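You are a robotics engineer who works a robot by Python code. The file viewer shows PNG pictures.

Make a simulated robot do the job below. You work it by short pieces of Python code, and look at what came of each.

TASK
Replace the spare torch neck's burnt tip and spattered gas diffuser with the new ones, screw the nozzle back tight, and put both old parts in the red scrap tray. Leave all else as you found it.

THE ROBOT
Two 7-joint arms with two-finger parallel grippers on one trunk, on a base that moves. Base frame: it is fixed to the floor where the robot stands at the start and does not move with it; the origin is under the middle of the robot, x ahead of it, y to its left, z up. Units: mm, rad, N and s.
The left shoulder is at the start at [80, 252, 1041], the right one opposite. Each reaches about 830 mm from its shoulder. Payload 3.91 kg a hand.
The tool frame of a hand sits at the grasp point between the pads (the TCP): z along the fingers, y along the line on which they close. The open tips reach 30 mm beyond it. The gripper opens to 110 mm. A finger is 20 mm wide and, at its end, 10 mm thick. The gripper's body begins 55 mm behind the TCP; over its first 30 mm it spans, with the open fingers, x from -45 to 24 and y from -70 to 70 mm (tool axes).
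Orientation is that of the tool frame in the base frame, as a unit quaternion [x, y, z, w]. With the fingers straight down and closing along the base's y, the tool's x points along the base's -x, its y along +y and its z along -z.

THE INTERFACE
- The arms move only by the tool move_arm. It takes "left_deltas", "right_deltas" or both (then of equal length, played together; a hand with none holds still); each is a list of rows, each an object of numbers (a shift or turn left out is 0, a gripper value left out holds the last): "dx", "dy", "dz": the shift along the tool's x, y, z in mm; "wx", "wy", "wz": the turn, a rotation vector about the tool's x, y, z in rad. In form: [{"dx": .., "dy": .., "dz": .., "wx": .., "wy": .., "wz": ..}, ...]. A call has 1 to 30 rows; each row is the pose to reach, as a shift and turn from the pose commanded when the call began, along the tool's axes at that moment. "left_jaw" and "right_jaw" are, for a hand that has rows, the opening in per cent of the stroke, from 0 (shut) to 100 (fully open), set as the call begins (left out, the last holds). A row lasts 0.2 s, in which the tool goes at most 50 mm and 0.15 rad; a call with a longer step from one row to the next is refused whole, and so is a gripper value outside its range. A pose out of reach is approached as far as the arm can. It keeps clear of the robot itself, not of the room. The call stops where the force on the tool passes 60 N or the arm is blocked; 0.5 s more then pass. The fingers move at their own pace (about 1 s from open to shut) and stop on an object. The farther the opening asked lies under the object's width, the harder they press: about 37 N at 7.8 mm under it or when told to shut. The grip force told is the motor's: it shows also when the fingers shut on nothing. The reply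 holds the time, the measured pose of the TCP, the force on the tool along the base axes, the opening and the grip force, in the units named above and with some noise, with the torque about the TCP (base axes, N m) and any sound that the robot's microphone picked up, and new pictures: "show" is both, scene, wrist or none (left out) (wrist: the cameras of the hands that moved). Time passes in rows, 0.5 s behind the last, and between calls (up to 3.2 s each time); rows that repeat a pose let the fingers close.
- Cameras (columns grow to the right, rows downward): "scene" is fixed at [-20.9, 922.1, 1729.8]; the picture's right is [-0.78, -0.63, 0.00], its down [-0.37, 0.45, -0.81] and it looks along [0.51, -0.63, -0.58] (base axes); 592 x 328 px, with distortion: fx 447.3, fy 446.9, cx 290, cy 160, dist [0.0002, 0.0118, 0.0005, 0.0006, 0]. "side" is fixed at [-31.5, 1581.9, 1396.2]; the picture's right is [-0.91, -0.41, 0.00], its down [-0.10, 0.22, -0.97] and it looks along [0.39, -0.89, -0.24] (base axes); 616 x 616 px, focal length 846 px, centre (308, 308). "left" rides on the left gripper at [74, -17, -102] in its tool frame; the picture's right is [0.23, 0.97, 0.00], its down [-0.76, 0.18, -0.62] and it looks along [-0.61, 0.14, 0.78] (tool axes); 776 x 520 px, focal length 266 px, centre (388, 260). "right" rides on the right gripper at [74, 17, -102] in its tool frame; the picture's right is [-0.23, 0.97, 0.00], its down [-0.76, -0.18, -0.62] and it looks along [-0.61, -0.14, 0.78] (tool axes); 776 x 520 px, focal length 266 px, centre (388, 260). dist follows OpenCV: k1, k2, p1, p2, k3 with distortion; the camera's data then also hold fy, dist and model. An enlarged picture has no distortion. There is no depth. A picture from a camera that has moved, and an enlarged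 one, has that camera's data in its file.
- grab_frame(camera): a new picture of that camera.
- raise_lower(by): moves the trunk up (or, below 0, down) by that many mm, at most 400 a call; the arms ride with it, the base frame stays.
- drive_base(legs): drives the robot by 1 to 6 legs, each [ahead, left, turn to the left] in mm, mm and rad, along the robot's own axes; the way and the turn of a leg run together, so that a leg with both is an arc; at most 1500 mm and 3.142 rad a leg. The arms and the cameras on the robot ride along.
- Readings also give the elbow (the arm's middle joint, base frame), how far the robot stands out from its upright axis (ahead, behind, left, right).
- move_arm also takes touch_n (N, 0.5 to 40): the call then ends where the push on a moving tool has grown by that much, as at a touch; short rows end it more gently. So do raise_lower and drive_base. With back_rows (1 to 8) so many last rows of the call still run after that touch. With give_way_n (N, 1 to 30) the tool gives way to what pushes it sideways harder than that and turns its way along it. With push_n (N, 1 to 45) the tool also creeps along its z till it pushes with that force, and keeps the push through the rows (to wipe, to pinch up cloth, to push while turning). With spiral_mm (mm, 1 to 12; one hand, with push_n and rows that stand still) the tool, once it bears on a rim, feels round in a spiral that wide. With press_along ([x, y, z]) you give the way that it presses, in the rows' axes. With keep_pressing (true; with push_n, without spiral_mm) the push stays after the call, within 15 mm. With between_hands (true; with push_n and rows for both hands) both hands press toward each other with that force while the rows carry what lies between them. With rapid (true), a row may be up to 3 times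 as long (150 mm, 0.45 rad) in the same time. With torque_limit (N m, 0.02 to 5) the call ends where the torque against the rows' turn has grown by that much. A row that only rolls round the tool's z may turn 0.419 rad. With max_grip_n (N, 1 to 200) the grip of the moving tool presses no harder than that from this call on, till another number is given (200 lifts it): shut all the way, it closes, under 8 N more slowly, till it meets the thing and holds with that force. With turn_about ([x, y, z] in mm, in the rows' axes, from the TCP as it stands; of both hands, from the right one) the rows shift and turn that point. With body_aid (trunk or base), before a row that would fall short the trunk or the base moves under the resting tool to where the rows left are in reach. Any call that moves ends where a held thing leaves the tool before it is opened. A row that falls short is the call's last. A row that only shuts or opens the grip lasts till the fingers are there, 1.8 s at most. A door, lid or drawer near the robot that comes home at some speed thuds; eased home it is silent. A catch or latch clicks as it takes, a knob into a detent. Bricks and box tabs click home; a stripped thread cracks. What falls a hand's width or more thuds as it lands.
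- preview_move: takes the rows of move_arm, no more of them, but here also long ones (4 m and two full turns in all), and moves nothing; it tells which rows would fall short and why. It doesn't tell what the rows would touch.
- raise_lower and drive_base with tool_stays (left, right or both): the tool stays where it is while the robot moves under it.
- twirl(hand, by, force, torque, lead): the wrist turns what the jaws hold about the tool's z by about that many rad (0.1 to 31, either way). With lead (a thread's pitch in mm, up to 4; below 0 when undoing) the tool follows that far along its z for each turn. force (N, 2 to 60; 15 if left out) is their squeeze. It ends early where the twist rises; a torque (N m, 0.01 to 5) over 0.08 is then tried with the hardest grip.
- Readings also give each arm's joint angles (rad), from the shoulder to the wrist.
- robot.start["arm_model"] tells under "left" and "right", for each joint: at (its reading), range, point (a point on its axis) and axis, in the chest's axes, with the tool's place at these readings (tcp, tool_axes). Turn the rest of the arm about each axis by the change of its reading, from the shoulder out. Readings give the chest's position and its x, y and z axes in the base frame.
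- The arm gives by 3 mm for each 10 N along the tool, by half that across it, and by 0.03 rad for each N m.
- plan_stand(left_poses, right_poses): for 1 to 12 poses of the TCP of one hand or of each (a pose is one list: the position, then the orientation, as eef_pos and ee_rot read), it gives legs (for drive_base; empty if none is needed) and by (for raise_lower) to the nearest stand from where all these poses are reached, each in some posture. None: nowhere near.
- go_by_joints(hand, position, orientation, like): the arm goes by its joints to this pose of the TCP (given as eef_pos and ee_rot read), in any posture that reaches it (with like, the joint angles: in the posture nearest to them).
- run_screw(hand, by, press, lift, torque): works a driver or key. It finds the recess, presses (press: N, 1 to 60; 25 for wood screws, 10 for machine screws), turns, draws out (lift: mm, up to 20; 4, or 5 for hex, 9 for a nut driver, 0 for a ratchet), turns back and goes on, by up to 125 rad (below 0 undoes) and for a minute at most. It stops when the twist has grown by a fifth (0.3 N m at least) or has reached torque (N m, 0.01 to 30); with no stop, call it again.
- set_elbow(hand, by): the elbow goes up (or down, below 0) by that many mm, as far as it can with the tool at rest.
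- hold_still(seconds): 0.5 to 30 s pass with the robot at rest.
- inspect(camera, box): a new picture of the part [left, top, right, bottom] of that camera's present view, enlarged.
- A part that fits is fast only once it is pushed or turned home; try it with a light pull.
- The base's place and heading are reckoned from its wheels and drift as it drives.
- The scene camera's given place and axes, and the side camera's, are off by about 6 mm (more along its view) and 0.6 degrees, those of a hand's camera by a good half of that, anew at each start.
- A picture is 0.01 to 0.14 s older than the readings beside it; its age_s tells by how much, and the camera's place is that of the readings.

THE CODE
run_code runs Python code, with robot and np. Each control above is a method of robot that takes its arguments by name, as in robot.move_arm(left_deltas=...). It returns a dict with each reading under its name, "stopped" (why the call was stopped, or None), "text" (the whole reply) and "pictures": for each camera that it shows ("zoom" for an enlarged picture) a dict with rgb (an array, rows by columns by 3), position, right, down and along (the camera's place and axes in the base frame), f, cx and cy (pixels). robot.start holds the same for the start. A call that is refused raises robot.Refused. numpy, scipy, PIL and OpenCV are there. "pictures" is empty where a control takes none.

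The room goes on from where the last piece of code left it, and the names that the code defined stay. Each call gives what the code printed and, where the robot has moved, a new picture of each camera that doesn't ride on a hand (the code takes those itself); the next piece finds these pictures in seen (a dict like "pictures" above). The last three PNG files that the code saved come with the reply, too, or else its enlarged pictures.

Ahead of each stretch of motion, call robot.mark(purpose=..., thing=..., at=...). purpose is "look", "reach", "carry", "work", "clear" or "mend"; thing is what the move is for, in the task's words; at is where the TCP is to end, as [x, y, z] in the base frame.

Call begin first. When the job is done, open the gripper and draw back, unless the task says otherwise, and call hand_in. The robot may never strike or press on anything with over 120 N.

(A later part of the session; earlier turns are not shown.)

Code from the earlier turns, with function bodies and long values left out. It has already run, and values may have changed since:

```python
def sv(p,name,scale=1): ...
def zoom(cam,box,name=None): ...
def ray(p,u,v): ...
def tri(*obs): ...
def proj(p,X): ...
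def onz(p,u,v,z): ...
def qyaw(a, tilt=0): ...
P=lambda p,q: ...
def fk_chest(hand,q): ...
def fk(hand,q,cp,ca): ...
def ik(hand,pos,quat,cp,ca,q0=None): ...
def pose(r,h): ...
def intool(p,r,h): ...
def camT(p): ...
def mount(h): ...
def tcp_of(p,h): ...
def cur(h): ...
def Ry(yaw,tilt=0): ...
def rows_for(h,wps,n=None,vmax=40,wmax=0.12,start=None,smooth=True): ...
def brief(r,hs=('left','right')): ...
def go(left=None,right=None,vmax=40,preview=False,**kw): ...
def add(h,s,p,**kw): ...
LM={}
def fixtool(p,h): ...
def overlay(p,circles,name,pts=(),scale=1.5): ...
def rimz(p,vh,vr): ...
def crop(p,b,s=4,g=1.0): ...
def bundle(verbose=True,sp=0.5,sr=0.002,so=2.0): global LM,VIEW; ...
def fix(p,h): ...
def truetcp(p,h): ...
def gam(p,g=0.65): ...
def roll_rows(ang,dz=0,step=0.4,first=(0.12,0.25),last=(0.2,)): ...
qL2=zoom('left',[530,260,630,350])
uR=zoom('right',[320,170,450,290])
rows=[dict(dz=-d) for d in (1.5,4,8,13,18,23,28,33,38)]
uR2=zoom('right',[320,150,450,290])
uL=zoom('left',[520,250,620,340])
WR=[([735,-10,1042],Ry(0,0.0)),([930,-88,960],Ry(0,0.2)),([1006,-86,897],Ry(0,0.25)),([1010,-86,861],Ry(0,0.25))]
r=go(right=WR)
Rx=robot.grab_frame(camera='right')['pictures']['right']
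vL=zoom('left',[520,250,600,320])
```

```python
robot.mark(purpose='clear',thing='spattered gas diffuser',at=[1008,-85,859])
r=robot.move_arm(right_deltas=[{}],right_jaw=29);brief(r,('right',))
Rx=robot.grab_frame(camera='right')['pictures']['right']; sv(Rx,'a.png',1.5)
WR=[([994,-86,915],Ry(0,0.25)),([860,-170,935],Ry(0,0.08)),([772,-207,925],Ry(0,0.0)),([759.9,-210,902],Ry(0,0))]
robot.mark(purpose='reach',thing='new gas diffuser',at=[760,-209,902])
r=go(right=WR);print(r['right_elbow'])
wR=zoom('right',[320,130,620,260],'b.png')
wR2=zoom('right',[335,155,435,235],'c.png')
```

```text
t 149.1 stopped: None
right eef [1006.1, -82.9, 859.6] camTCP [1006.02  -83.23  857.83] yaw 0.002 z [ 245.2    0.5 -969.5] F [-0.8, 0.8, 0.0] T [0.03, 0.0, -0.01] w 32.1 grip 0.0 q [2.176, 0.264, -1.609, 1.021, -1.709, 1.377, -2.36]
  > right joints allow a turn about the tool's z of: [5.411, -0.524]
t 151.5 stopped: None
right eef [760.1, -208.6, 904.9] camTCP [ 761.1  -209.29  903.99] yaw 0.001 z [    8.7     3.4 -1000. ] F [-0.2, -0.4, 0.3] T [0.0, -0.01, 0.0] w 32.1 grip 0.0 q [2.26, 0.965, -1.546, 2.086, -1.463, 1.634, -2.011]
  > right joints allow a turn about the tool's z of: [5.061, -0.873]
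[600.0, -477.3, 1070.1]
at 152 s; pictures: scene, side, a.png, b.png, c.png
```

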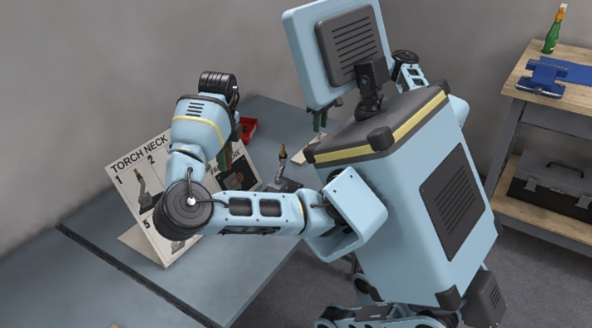

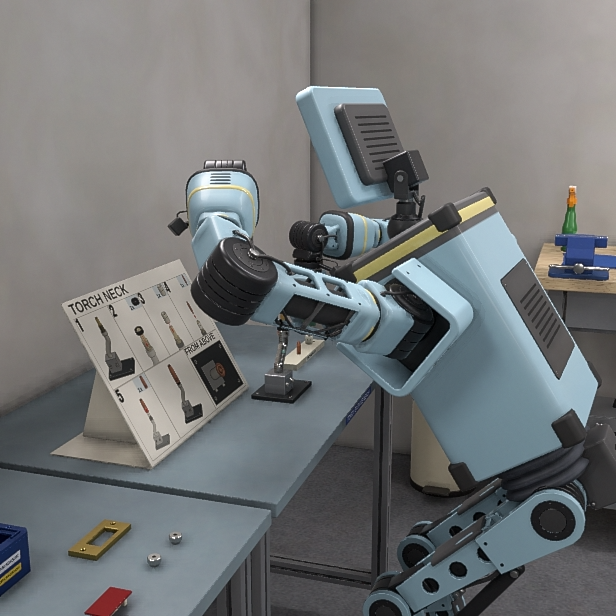

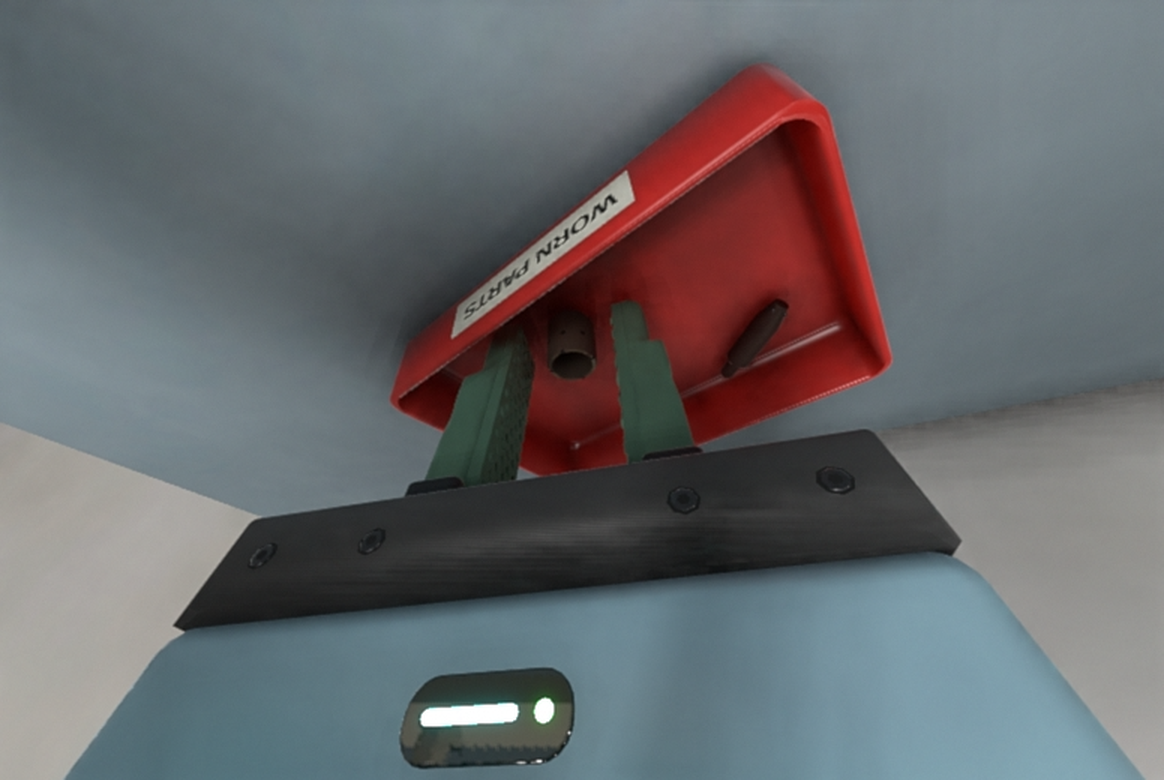

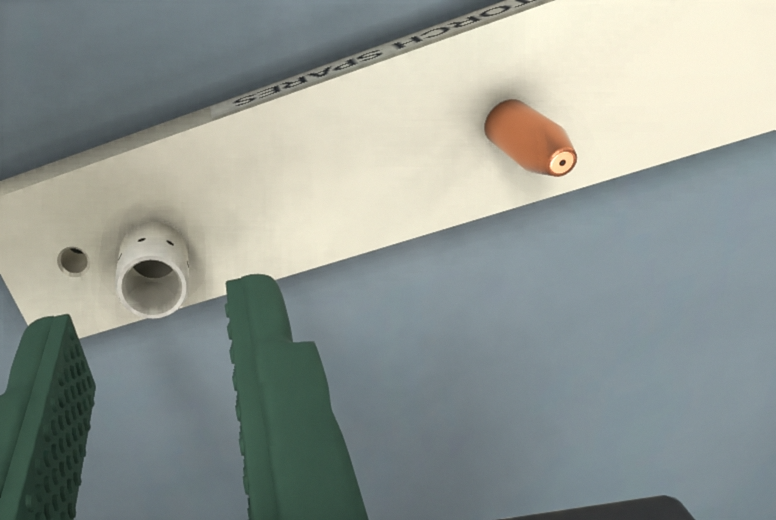

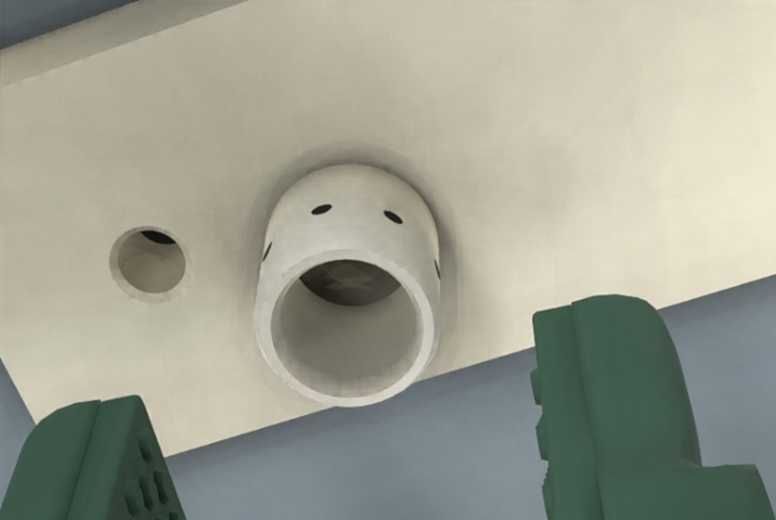

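```python
wR3=zoom('right',[560,70,776,215],'a.png')
wR4=zoom('right',[290,180,370,240],'b.png')
for n in ('bNL','bFL','sFR'): print(n,proj(fix(wR3,'right'),LM[n]))
print(proj(fix(wR4,'right'),LM['bNR']))
```

```text
bNL [ 450.64 -102.31]
bFL [360.36 226.29]
sFR [1239.67 -242.91]
[190.99 -39.51]
at 152 s; pictures: a.png, b.png
```

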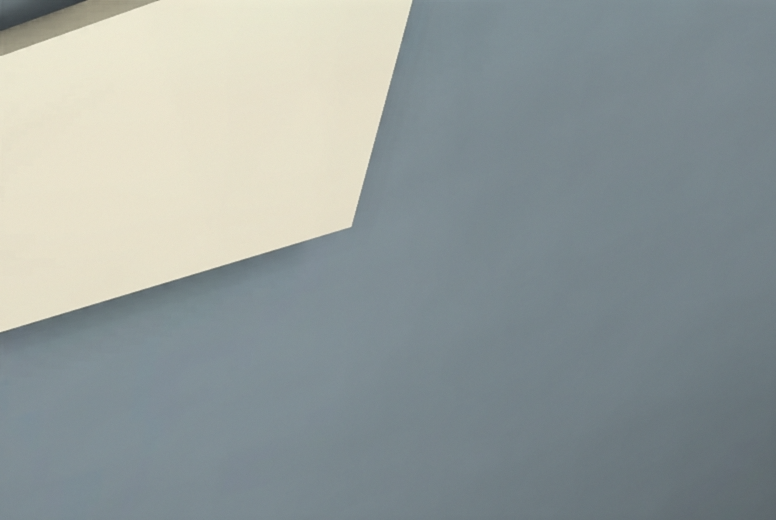

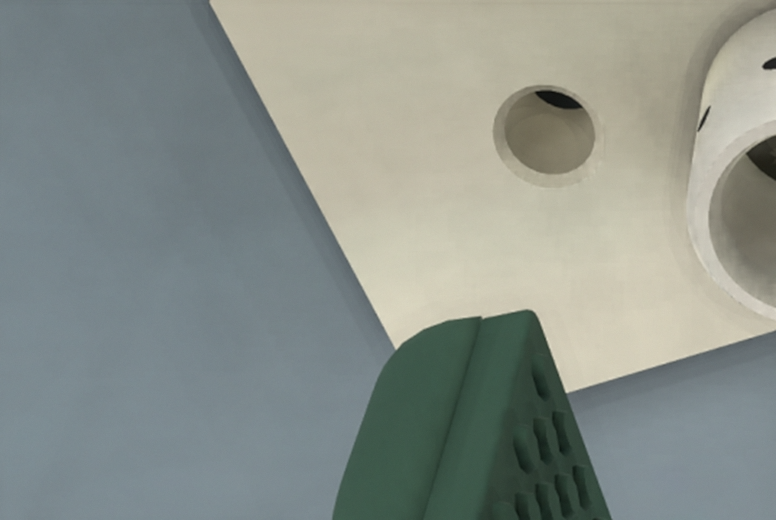

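```python
add('right',1,wR2,ndif=(346,328),hole=(150,264.5));add('right',1,wR,ntip=(563,162.5));add('right',1,wR3,bFL=(352,227))
bundle(verbose=False,sp=0.7)
t,Rm=truetcp(wR2,'right');o=Rm.T@(LM['ndif']-t);print(t,Rm[:,2]*1000,o,LM['ndif'],LM['hole'],LM['ntip'])
def level(Rm):
    # rotation vector, in tool axes, that sets the tool's z straight down
    v=Rm.T@np.array([0,0,-1.]);return np.cross([0,0,1.],v)
w=level(Rm);print(w*1000)
tgt=Rm.T@(LM['ndif']+[0,0,14.0]-t);print(tgt)
def approach(tgt,w,ss=(0.25,0.6,0.88,1.0),k=1.6):
    return [dict(dx=float(tgt[0]*min(1,s*k)),dy=float(tgt[1]*min(1,s*k)),dz=float(tgt[2]*s),wx=float(w[0]*s),wy=float(w[1]*s)) for s in ss]
assert np.abs(tgt[:2]).max()<6 and 30<tgt[2]<42
robot.mark(purpose='reach',thing='new gas diffuser',at=[760,-209,867])
r=robot.move_arm(right_deltas=approach(tgt,w*0.7),right_jaw=25);brief(r,('right',))
xR=zoom('right',[320,170,450,290])
overlay(fixtool(xR,'right'),[([0,0,14],8.6),([0,0,34],9)],'a.png')
xL=zoom('left',[620,250,700,320],'b.png')
```

```text
[ 761.43 -207.99  903.98] [   8.55    4.12 -999.95] [ 1.69 -1.54 51.02] [ 760.18 -209.33  852.94] [ 757.89 -230.65  833.31] [ 746.84 -121.24  862.98]
[ 4.11  8.56 -0.  ]
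[ 1.57 -1.49 37.02]
t 152.8 stopped: None
right eef [759.5, -210.9, 866.7] camTCP [ 760.48 -212.24  865.58] yaw 0.001 z [    0.6    -2.2 -1000. ] F [-0.6, -0.2, 0.5] T [0.0, 0.01, 0.04] w 27.2 grip 0.1 q [2.187, 0.972, -1.578, 2.094, -1.541, 1.583, -2.014]
  > right joints allow a turn about the tool's z of: [4.887, -0.873]
at 153 s; pictures: scene, side, a.png, b.png
```

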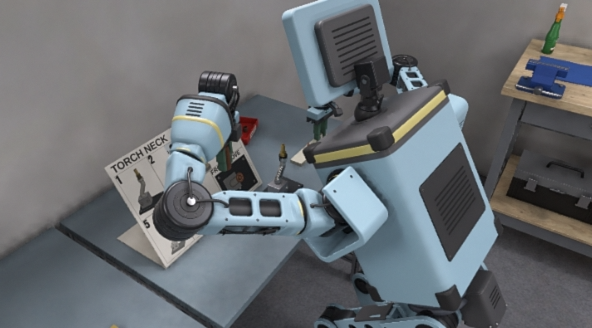

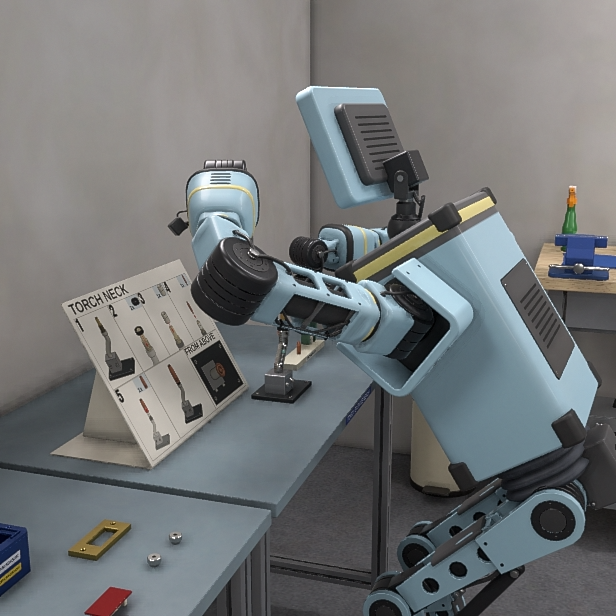

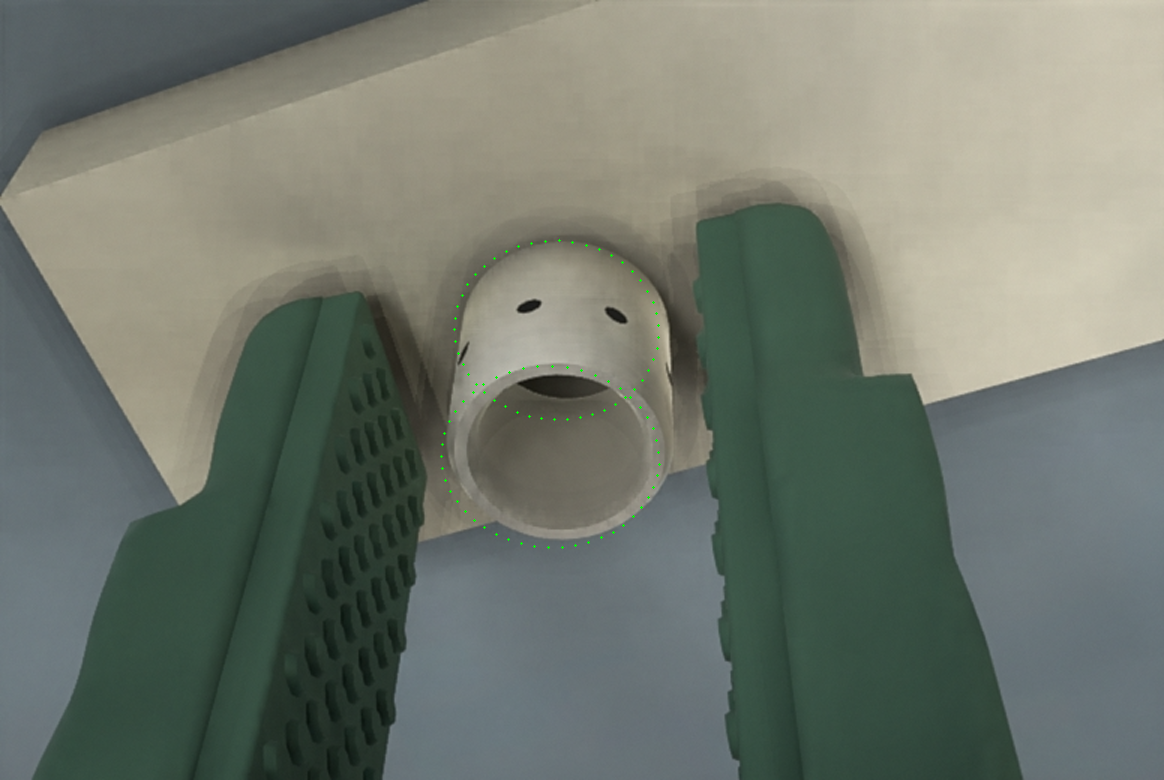

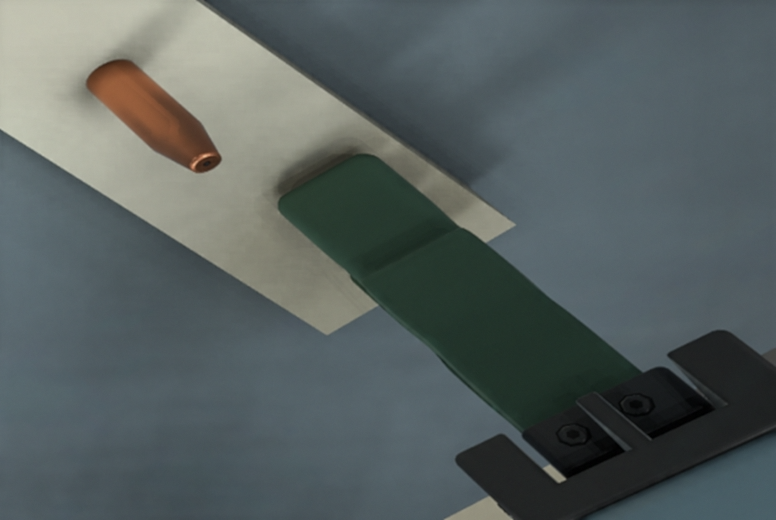

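```python
r=robot.move_arm(right_deltas=[dict(dy=0.6),dict(dy=0.6),dict(dy=0.6),dict(dy=0.6)],right_jaw=0,max_grip_n=18);brief(r,('right',))
xR1=zoom('right',[320,170,450,290])
assert 16<r['right_gripper_width']<19
t0,R0c=cur('right')
robot.mark(purpose='carry',thing='new gas diffuser',at=[685,88,1038])
WR=[(t0+[0,0,45],Ry(0)),([715,-50,1045],Ry(0)),([686,80,1050],Ry(0)),([684.7,87.3,1038],Ry(0))]
r=go(right=WR,vmax=32)
yR=zoom('right',[320,150,450,290])
overlay(fixtool(yR,'right'),[([0,0,14],8.6),([0,0,34],9)],'a.png')
yR2=zoom('right',[290,70,490,260],'b.png')
yL=zoom('left',[520,250,620,340]);sv(gam(yL),'c.png')
```

```text
t 154.1 stopped: None
right eef [759.4, -210.5, 866.6] camTCP [ 760.8  -209.99  867.47] yaw 0.002 z [   -6.2     4.5 -1000. ] F [-0.2, 0.3, -1.0] T [0.0, 0.01, 0.01] w 17.4 grip 16.8 q [2.183, 0.974, -1.576, 2.091, -1.534, 1.58, -2.018]
  > right joints allow a turn about the tool's z of: [4.887, -0.873]
t 157.3 stopped: None
right eef [685.3, 86.6, 1036.5] camTCP [ 685.17   87.68 1035.2 ] yaw 0.000 z [   -0.3    -1.5 -1000. ] F [-0.9, 0.0, -0.1] T [-0.03, 0.0, 0.03] w 17.4 grip 16.7 q [2.581, 0.091, -1.44, 1.712, -1.122, 1.67, -1.464]
  > right joints allow a turn about the tool's z of: [4.712, -1.571]
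at 157 s; pictures: scene, side, a.png, b.png, c.png
```

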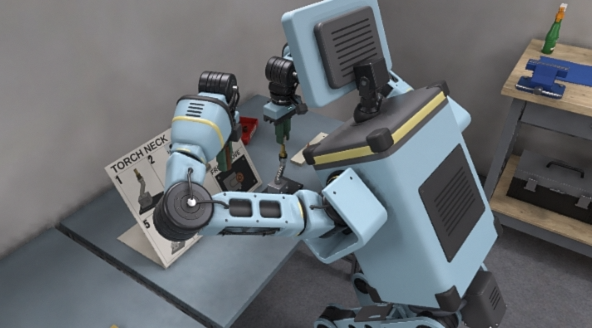

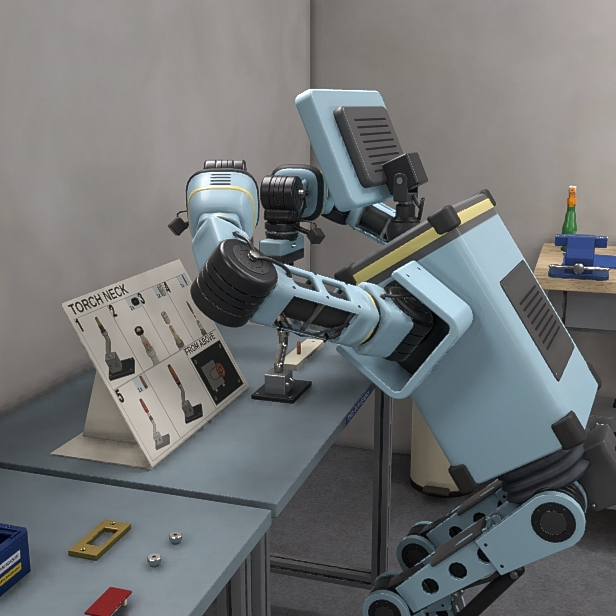

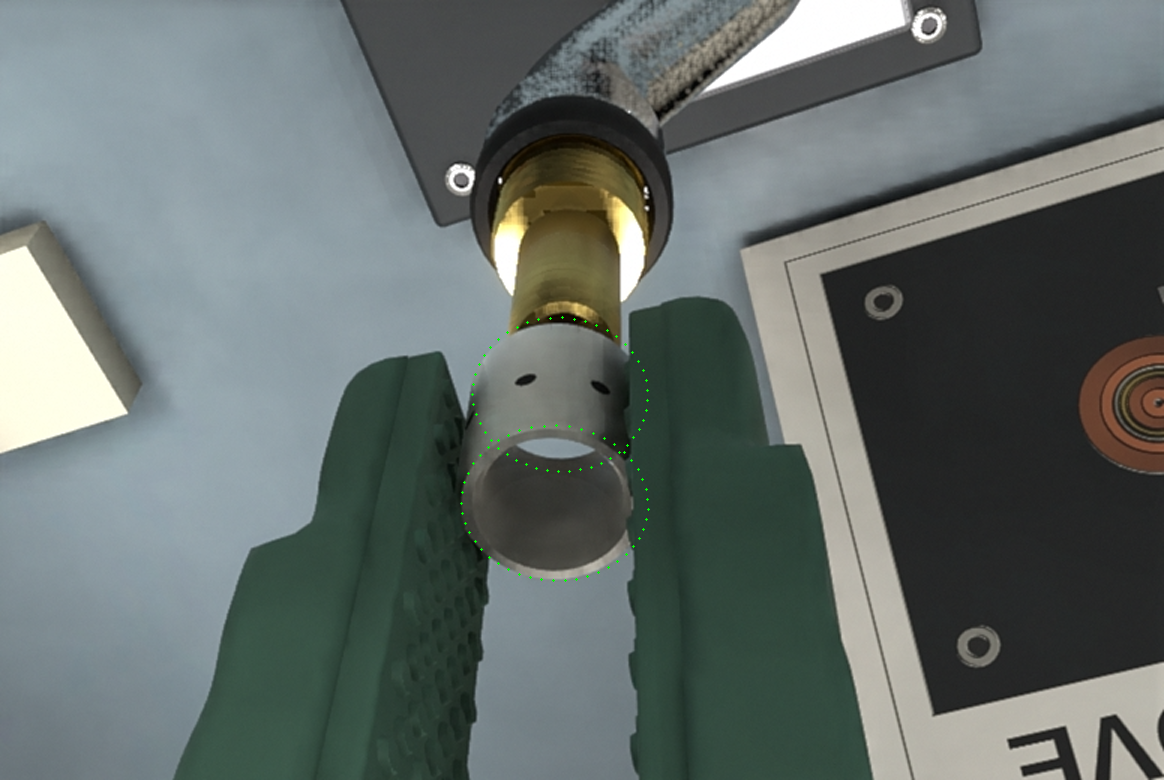

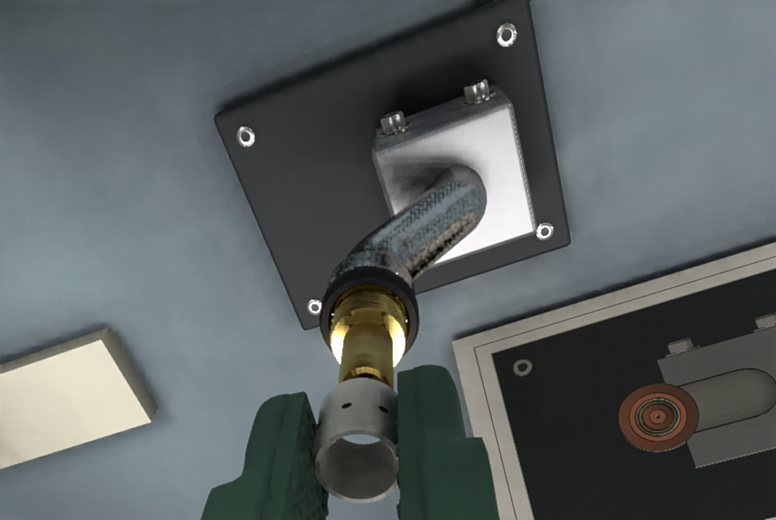

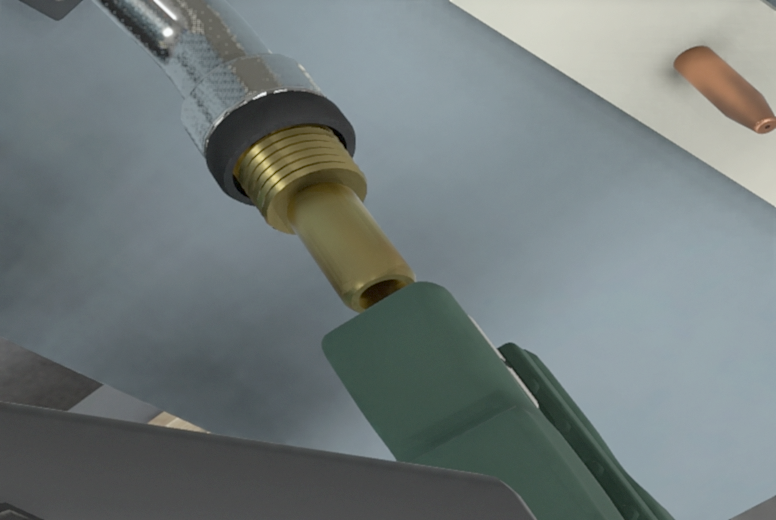

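```python
add('right',1,yR2,sNR=(245.5,136.5),sNL=(506.5,34.5),sFL=(545,231),bNL=(101,339),bFL=(151,423))
add('right',1,yR,sFR=(461/1.5,179/1.5),pR=(883/1.5,301.5/1.5),sFL=(929/1.5,25/1.5))
bundle(verbose=False,sp=0.7)
t,Rm=truetcp(yR,'right');o=Rm.T@(LM['stem']-t);print(t,Rm[:,2]*1000,o,LM['stem'])
S=LM['stem']
overlay(fix(yR,'right'),[(S,5.2),(S-[0,0,2.5],6.5),(S-[0,0,24.2],10),(S-[0,0,34.5],13)],'a.png')
yL['position']=qL2['position']
fp=[t+Rm@np.array([sx*10,17.4/2+10,30]) for sx in (-1,1)]
overlay(gam(fix(yL,'left')),[(S,5.2),(S-[0,0,24.2],10),(t+Rm@np.array([0,0,34]),9)],'b.png',pts=fp)
```

```text
[ 685.51   88.38 1035.49] [   -0.08    -2.33 -1000.  ] [ 0.39  0.3  43.61] [685.12  88.58 991.88]
at 157 s; pictures: a.png, b.png
```

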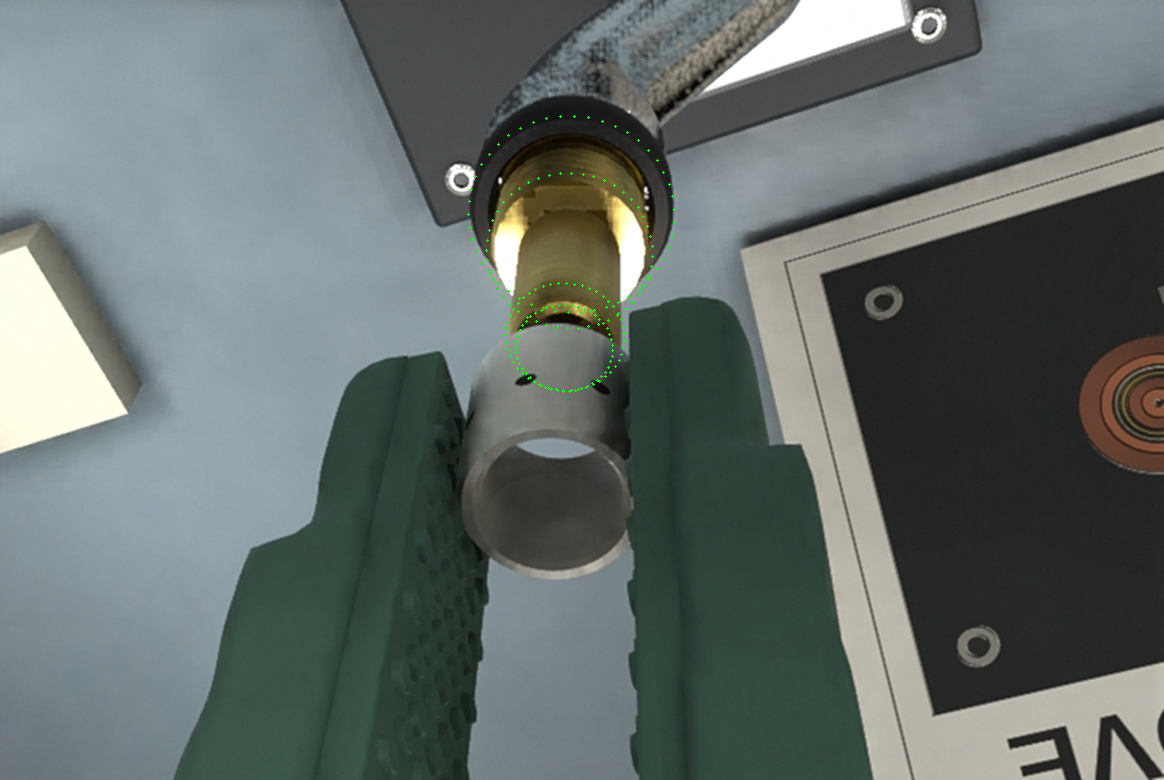

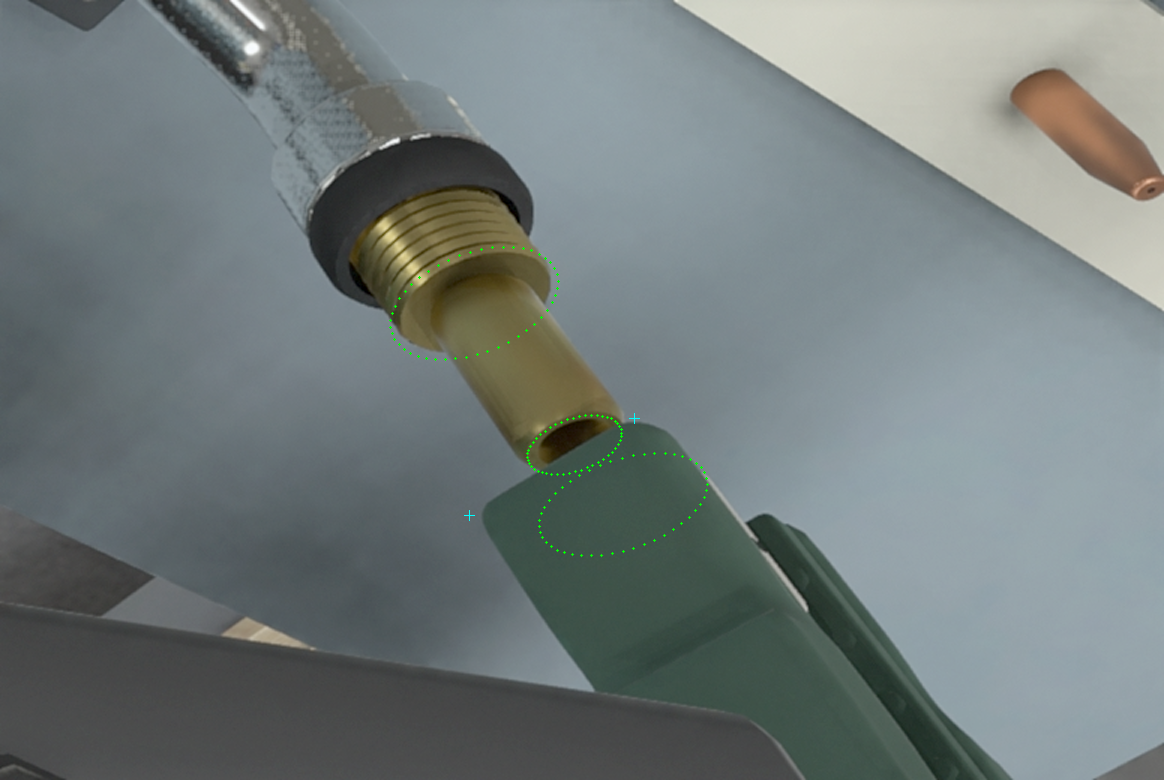

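```python
robot.mark(purpose='carry',thing='new gas diffuser',at=[685,88,1002])
rows=[dict(dx=0.35,dy=0.3,dz=d) for d in (3,7,10,13,17,21,25,29,32,34,35.5,37)]
r=robot.move_arm(right_deltas=rows,touch_n=5);brief(r,('right',))
zR_=zoom('right',[320,170,450,290])
overlay(fixtool(zR_,'right'),[([0,0,14],8.6),([0,0,9.8],5.2)],'a.png')
```

```text
t 160.3 stopped: stopped in row 12 (right hand): the force on the tool changed by as much as was asked; the commanded pose now lies on the row's line, as far along as the tool got
right eef [685.6, 86.9, 1001.4] camTCP [ 684.76   88.29 1002.48] yaw 0.001 z [    0.5    -2.8 -1000. ] F [-0.1, 0.0, 0.8] T [-0.02, -0.02, -0.01] w 17.4 grip 17.4 q [2.527, 0.098, -1.478, 1.766, -1.18, 1.621, -1.438]
  > right joints allow a turn about the tool's z of: [4.712, -1.571]
  > stopped in row 12 (right hand): the force on the tool changed by as much as was asked; the commanded pose now lies on the row's line, as far along as the tool got
at 160 s; pictures: scene, side, a.png
```

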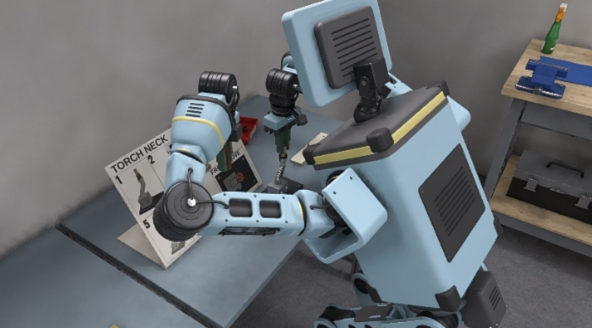

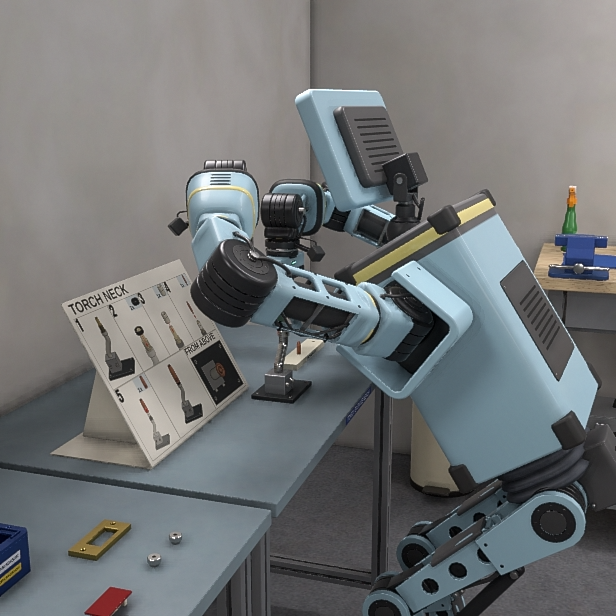

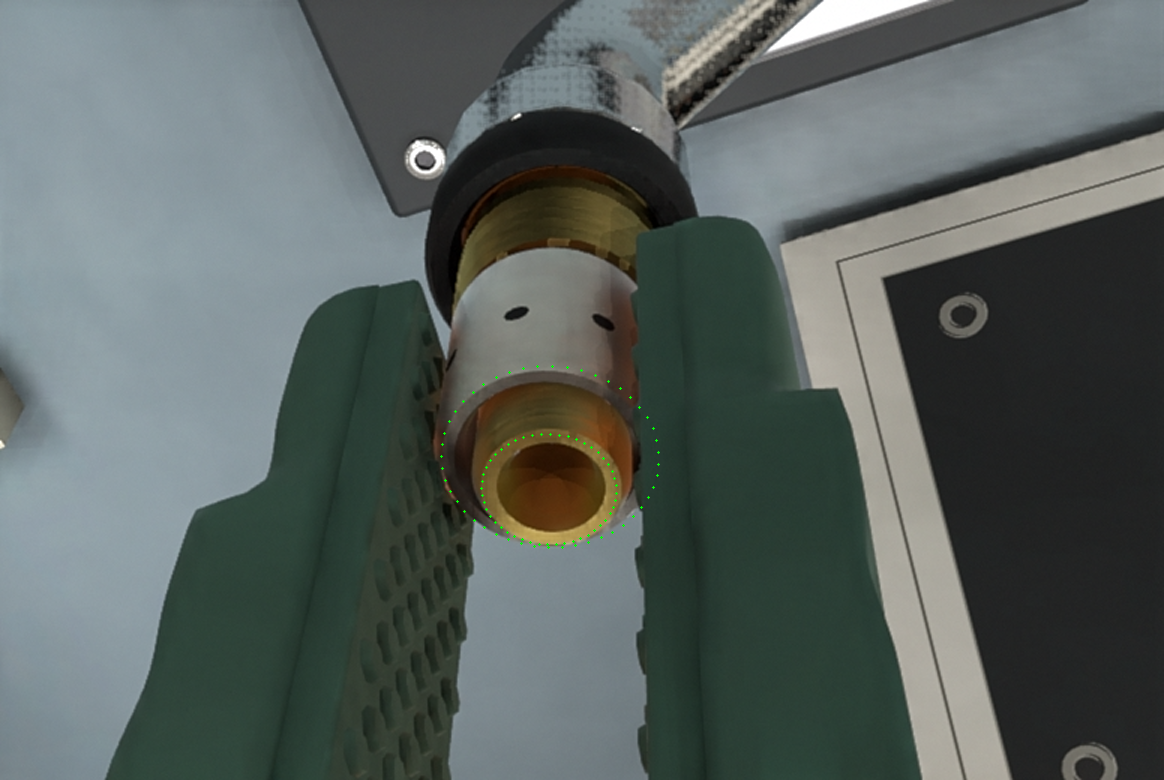

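```python
robot.mark(purpose='clear',thing='new gas diffuser',at=[685,88,1001])
r=robot.move_arm(right_deltas=[{}],right_jaw=25);brief(r,('right',))
t0,_=cur('right')
WR=[(t0+[0,0,55],Ry(0)),([715,-20,1045],Ry(0)),([745,-118,950],Ry(0)),([746.6,-122.5,908],Ry(0))]
robot.mark(purpose='reach',thing='new tip',at=[747,-121,908])
r=go(right=WR,vmax=32)
aR_=zoom('right',[335,155,435,235],'a.png')
aR2=zoom('right',[190,90,560,290],'b.png')
bL=zoom('left',[520,250,600,320]);sv(gam(bL),'c.png')
```

```text
t 161.3 stopped: None
right eef [685.7, 86.9, 1001.4] camTCP [ 684.84   88.28 1002.46] yaw 0.001 z [    0.2    -2.7 -1000. ] F [-0.8, -0.1, 0.3] T [0.01, 0.01, -0.01] w 26.9 grip 0.0 q [2.527, 0.098, -1.478, 1.766, -1.18, 1.621, -1.438]
  > right joints allow a turn about the tool's z of: [4.712, -1.571]
t 164.1 stopped: None
right eef [747.2, -123.2, 909.2] camTCP [ 746.07 -124.16  908.23] yaw 0.001 z [   -1.5    -2.4 -1000. ] F [-0.3, 1.0, -0.3] T [0.05, -0.03, -0.01] w 26.9 grip 0.0 q [2.297, 0.733, -1.56, 2.086, -1.422, 1.613, -1.778]
  > right joints allow a turn about the tool's z of: [4.887, -1.222]
at 164 s; pictures: scene, side, a.png, b.png, c.png
```

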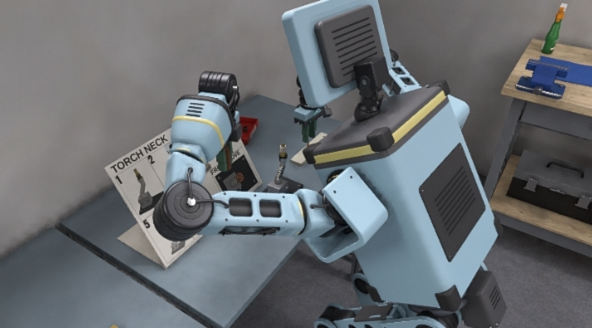

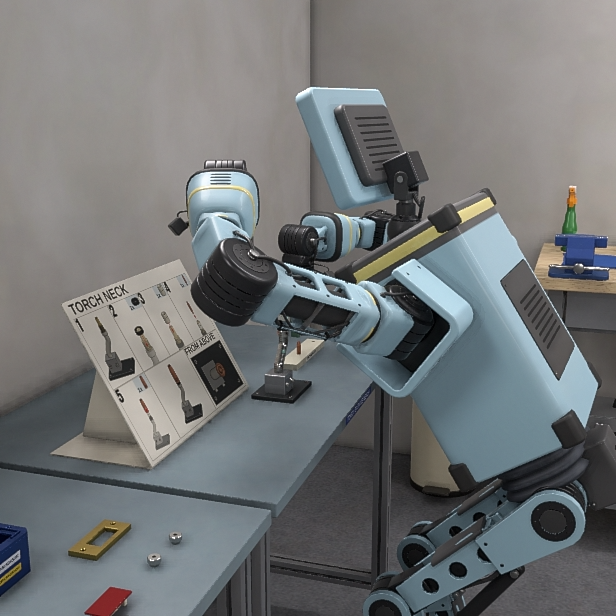

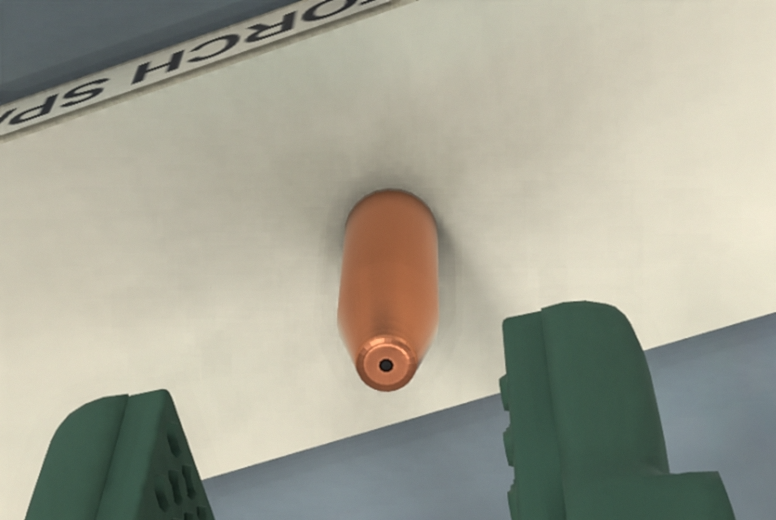

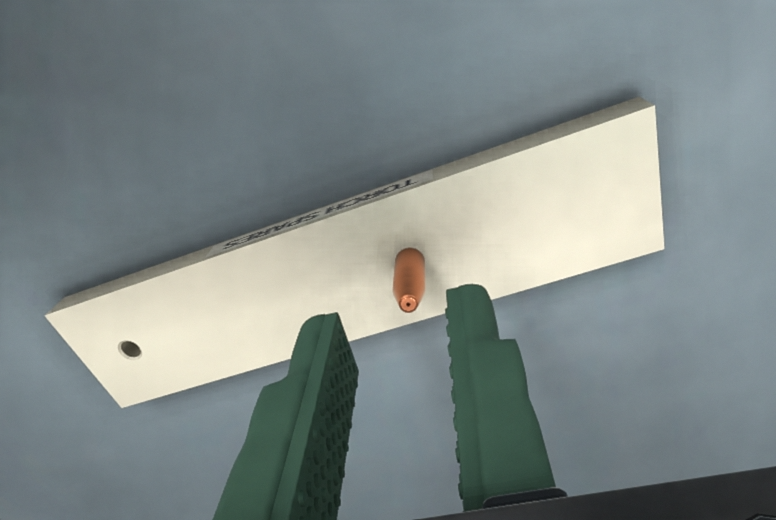

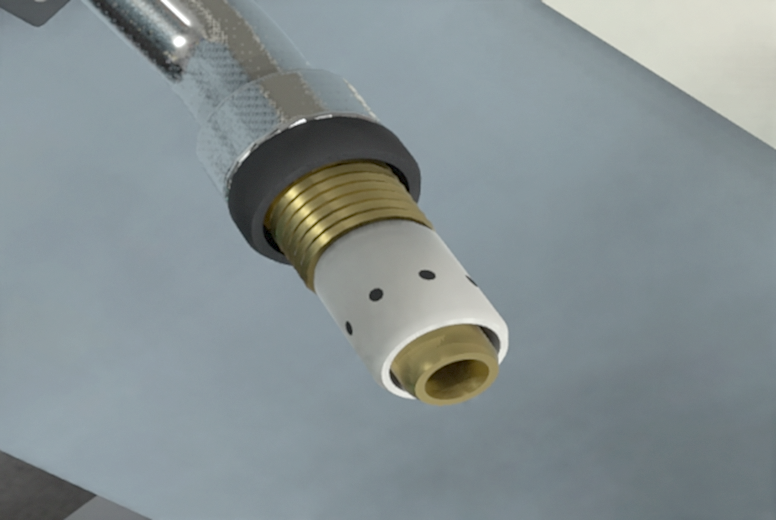

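```python
add('right',1,aR_,ntip=(386,365.5));add('right',1,aR2,bNL=(655,105),bFL=(664.5,249),bNR=(45,315),bFR=(122,408),hole=(130,349.5))
bundle(verbose=False,sp=0.7)
t,Rm=truetcp(aR_,'right');w=level(Rm);tgt=Rm.T@(LM['ntip']+[0,0,4.0]-t);print(t,Rm[:,2]*1000,LM['ntip'],tgt,w*1000)
assert np.abs(tgt[:2]).max()<6 and 35<tgt[2]<46
robot.mark(purpose='reach',thing='new tip',at=[747,-121,867])
r=robot.move_arm(right_deltas=approach(tgt,w*0.7),right_jaw=18);brief(r,('right',))
cR_=zoom('right',[320,170,450,290])
overlay(fixtool(cR_,'right'),[([0,0,4],2.7),([0,0,13],5),([0,0,34],5)],'a.png')
```

```text
[ 746.69 -123.18  908.67] [  -0.93   -3.06 -999.99] [ 746.86 -121.37  862.81] [-0.21  1.94 41.85] [-3.06 -0.94  0.  ]
t 165.3 stopped: None
right eef [746.3, -121.6, 866.9] camTCP [ 746.12 -122.18  867.29] yaw -0.004 z [    0.8    -2.1 -1000. ] F [-1.0, 1.3, 0.6] T [0.0, 0.0, -0.02] w 19.5 grip 0.1 q [2.217, 0.728, -1.604, 2.098, -1.522, 1.559, -1.763]
  > right joints allow a turn about the tool's z of: [4.712, -1.222]
at 165 s; pictures: scene, side, a.png
```

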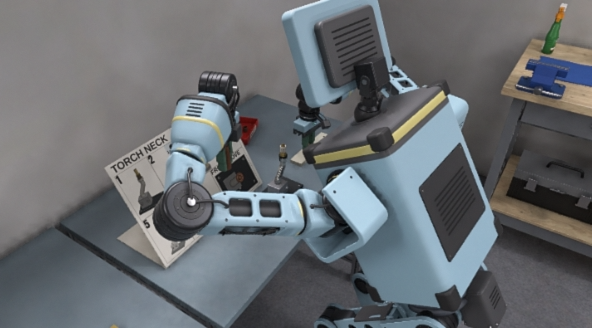

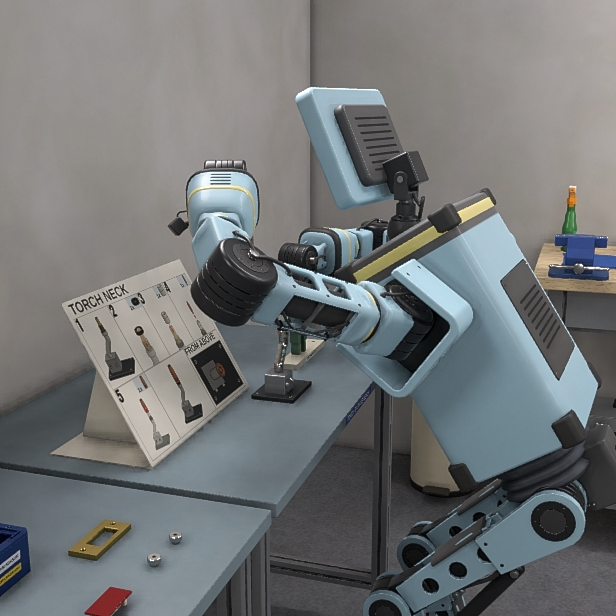

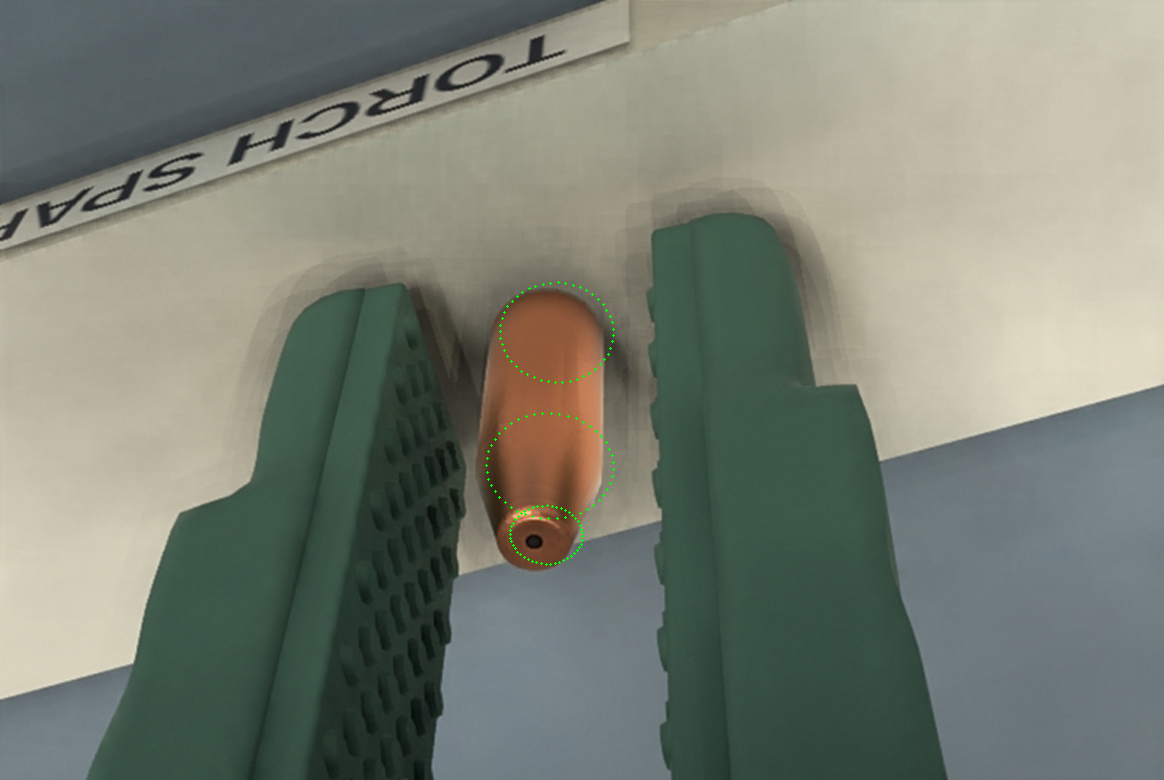

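```python
row=dict(dx=-0.25,dy=-0.85)
r=robot.move_arm(right_deltas=[row]*4,right_jaw=0,max_grip_n=30);brief(r,('right',))
assert 7.5<r['right_gripper_width']<10.5
robot.mark(purpose='carry',thing='new tip',at=[747,-121,892])
r=robot.move_arm(right_deltas=[dict(dz=-d) for d in (3,8,13,18,23)],touch_n=6);brief(r,('right',))
dR_=zoom('right',[320,150,450,290])
overlay(fixtool(dR_,'right'),[([0,0,3.5],2.7),([0,0,12.5],5),([0,0,33.5],5),([0,0,43],3.2)],'a.png')
dR2=zoom('right',[190,90,560,290],'b.png')
```

```text
t 166.7 stopped: None
right eef [745.9, -121.8, 866.6] camTCP [ 746.67 -121.53  866.88] yaw -0.003 z [   -0.8    -1.9 -1000. ] F [0.0, -0.2, 0.3] T [0.01, 0.02, 0.0] w 8.6 grip 28.4 q [2.217, 0.73, -1.602, 2.096, -1.522, 1.559, -1.766]
  > right joints allow a turn about the tool's z of: [4.712, -1.222]
t 168.2 stopped: None
right eef [745.7, -123.2, 890.1] camTCP [ 746.36 -121.73  889.69] yaw -0.006 z [    0.5    -2.9 -1000. ] F [1.1, -0.3, -0.6] T [-0.02, 0.01, 0.03] w 8.6 grip 29.3 q [2.25, 0.731, -1.569, 2.093, -1.473, 1.595, -1.768]
  > right joints allow a turn about the tool's z of: [4.712, -1.222]
at 168 s; pictures: scene, side, a.png, b.png
```

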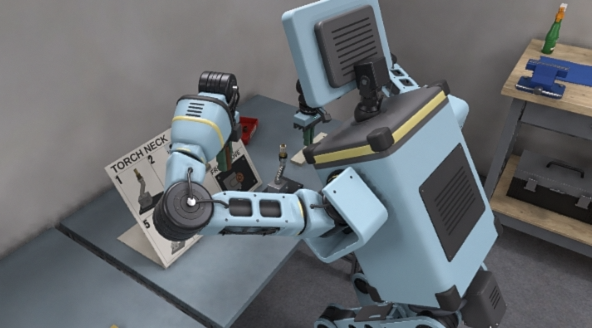

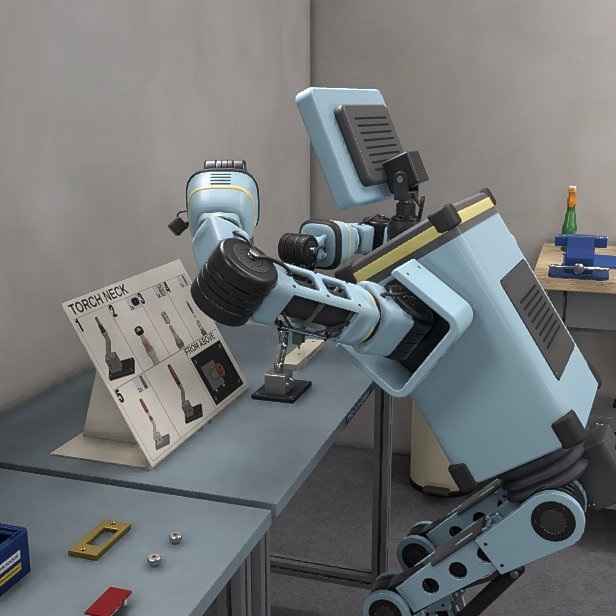

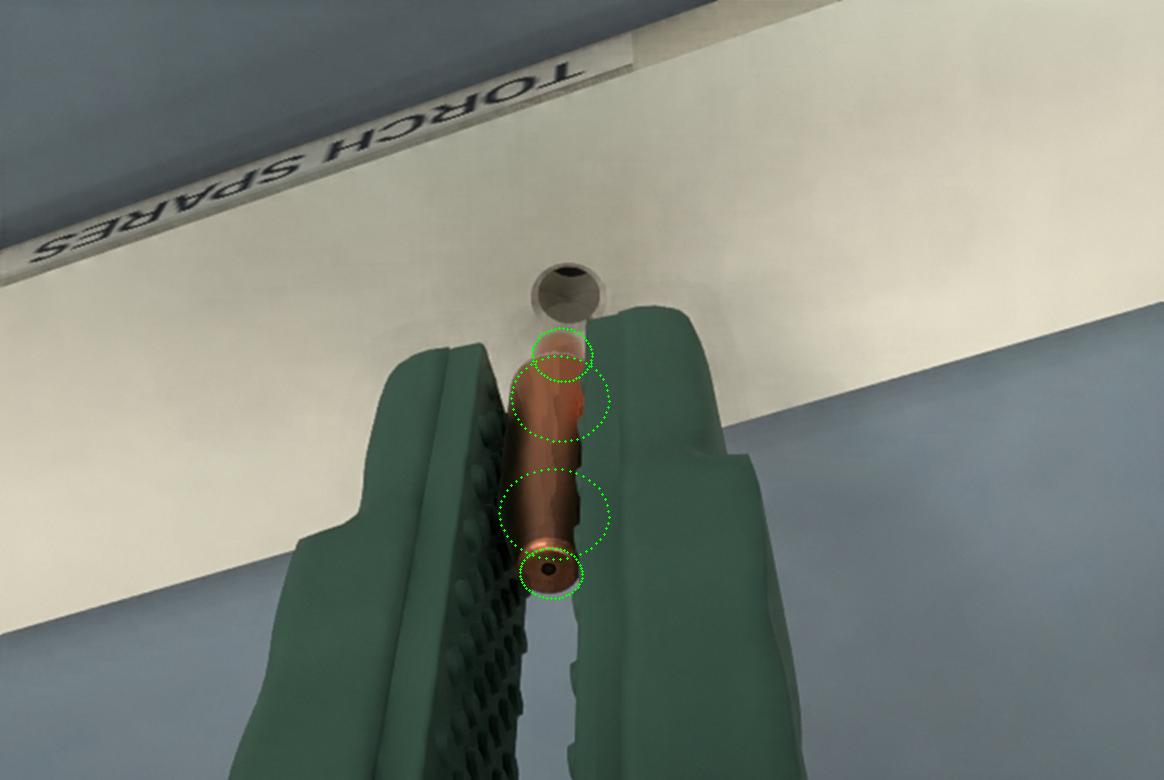

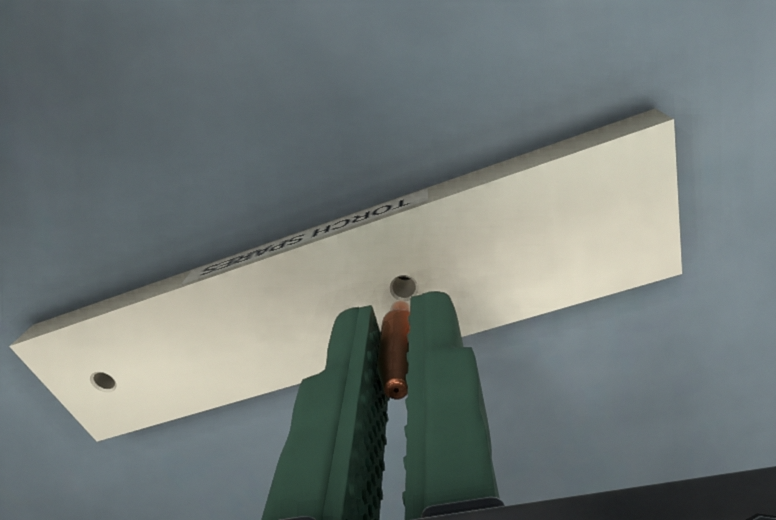

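```python
t0,_=cur('right')
robot.mark(purpose='carry',thing='new tip',at=[685,88,1047])
WR=[(t0+[-3,3,60],Ry(0.15)),([712,-15,1055],Ry(0.65)),([686,80,1060],Ry(1.05)),([684.8,87.3,1048],Ry(1.1))]
r=go(right=WR,vmax=32)
eR_=zoom('right',[320,150,450,290])
overlay(fixtool(eR_,'right'),[([0,0,4],2.7),([0,0,34],5),([0,0,43],3.2)],'a.png')
eR2=zoom('right',[290,70,490,260],'b.png')
eL_=zoom('left',[530,260,630,350]);sv(gam(eL_),'c.png')
```

```text
t 170.9 stopped: None
right eef [683.8, 85.7, 1048.8] camTCP [ 685.02   86.53 1047.95] yaw 1.100 z [   4.7    8.9 -999.9] F [0.0, -0.3, -0.7] T [-0.04, 0.04, -0.02] w 8.6 grip 28.9 q [2.506, 0.075, -1.314, 1.698, -1.183, 1.785, -2.524]
  > right joints allow a turn about the tool's z of: [5.76, -0.524]
at 171 s; pictures: scene, side, a.png, b.png, c.png
```

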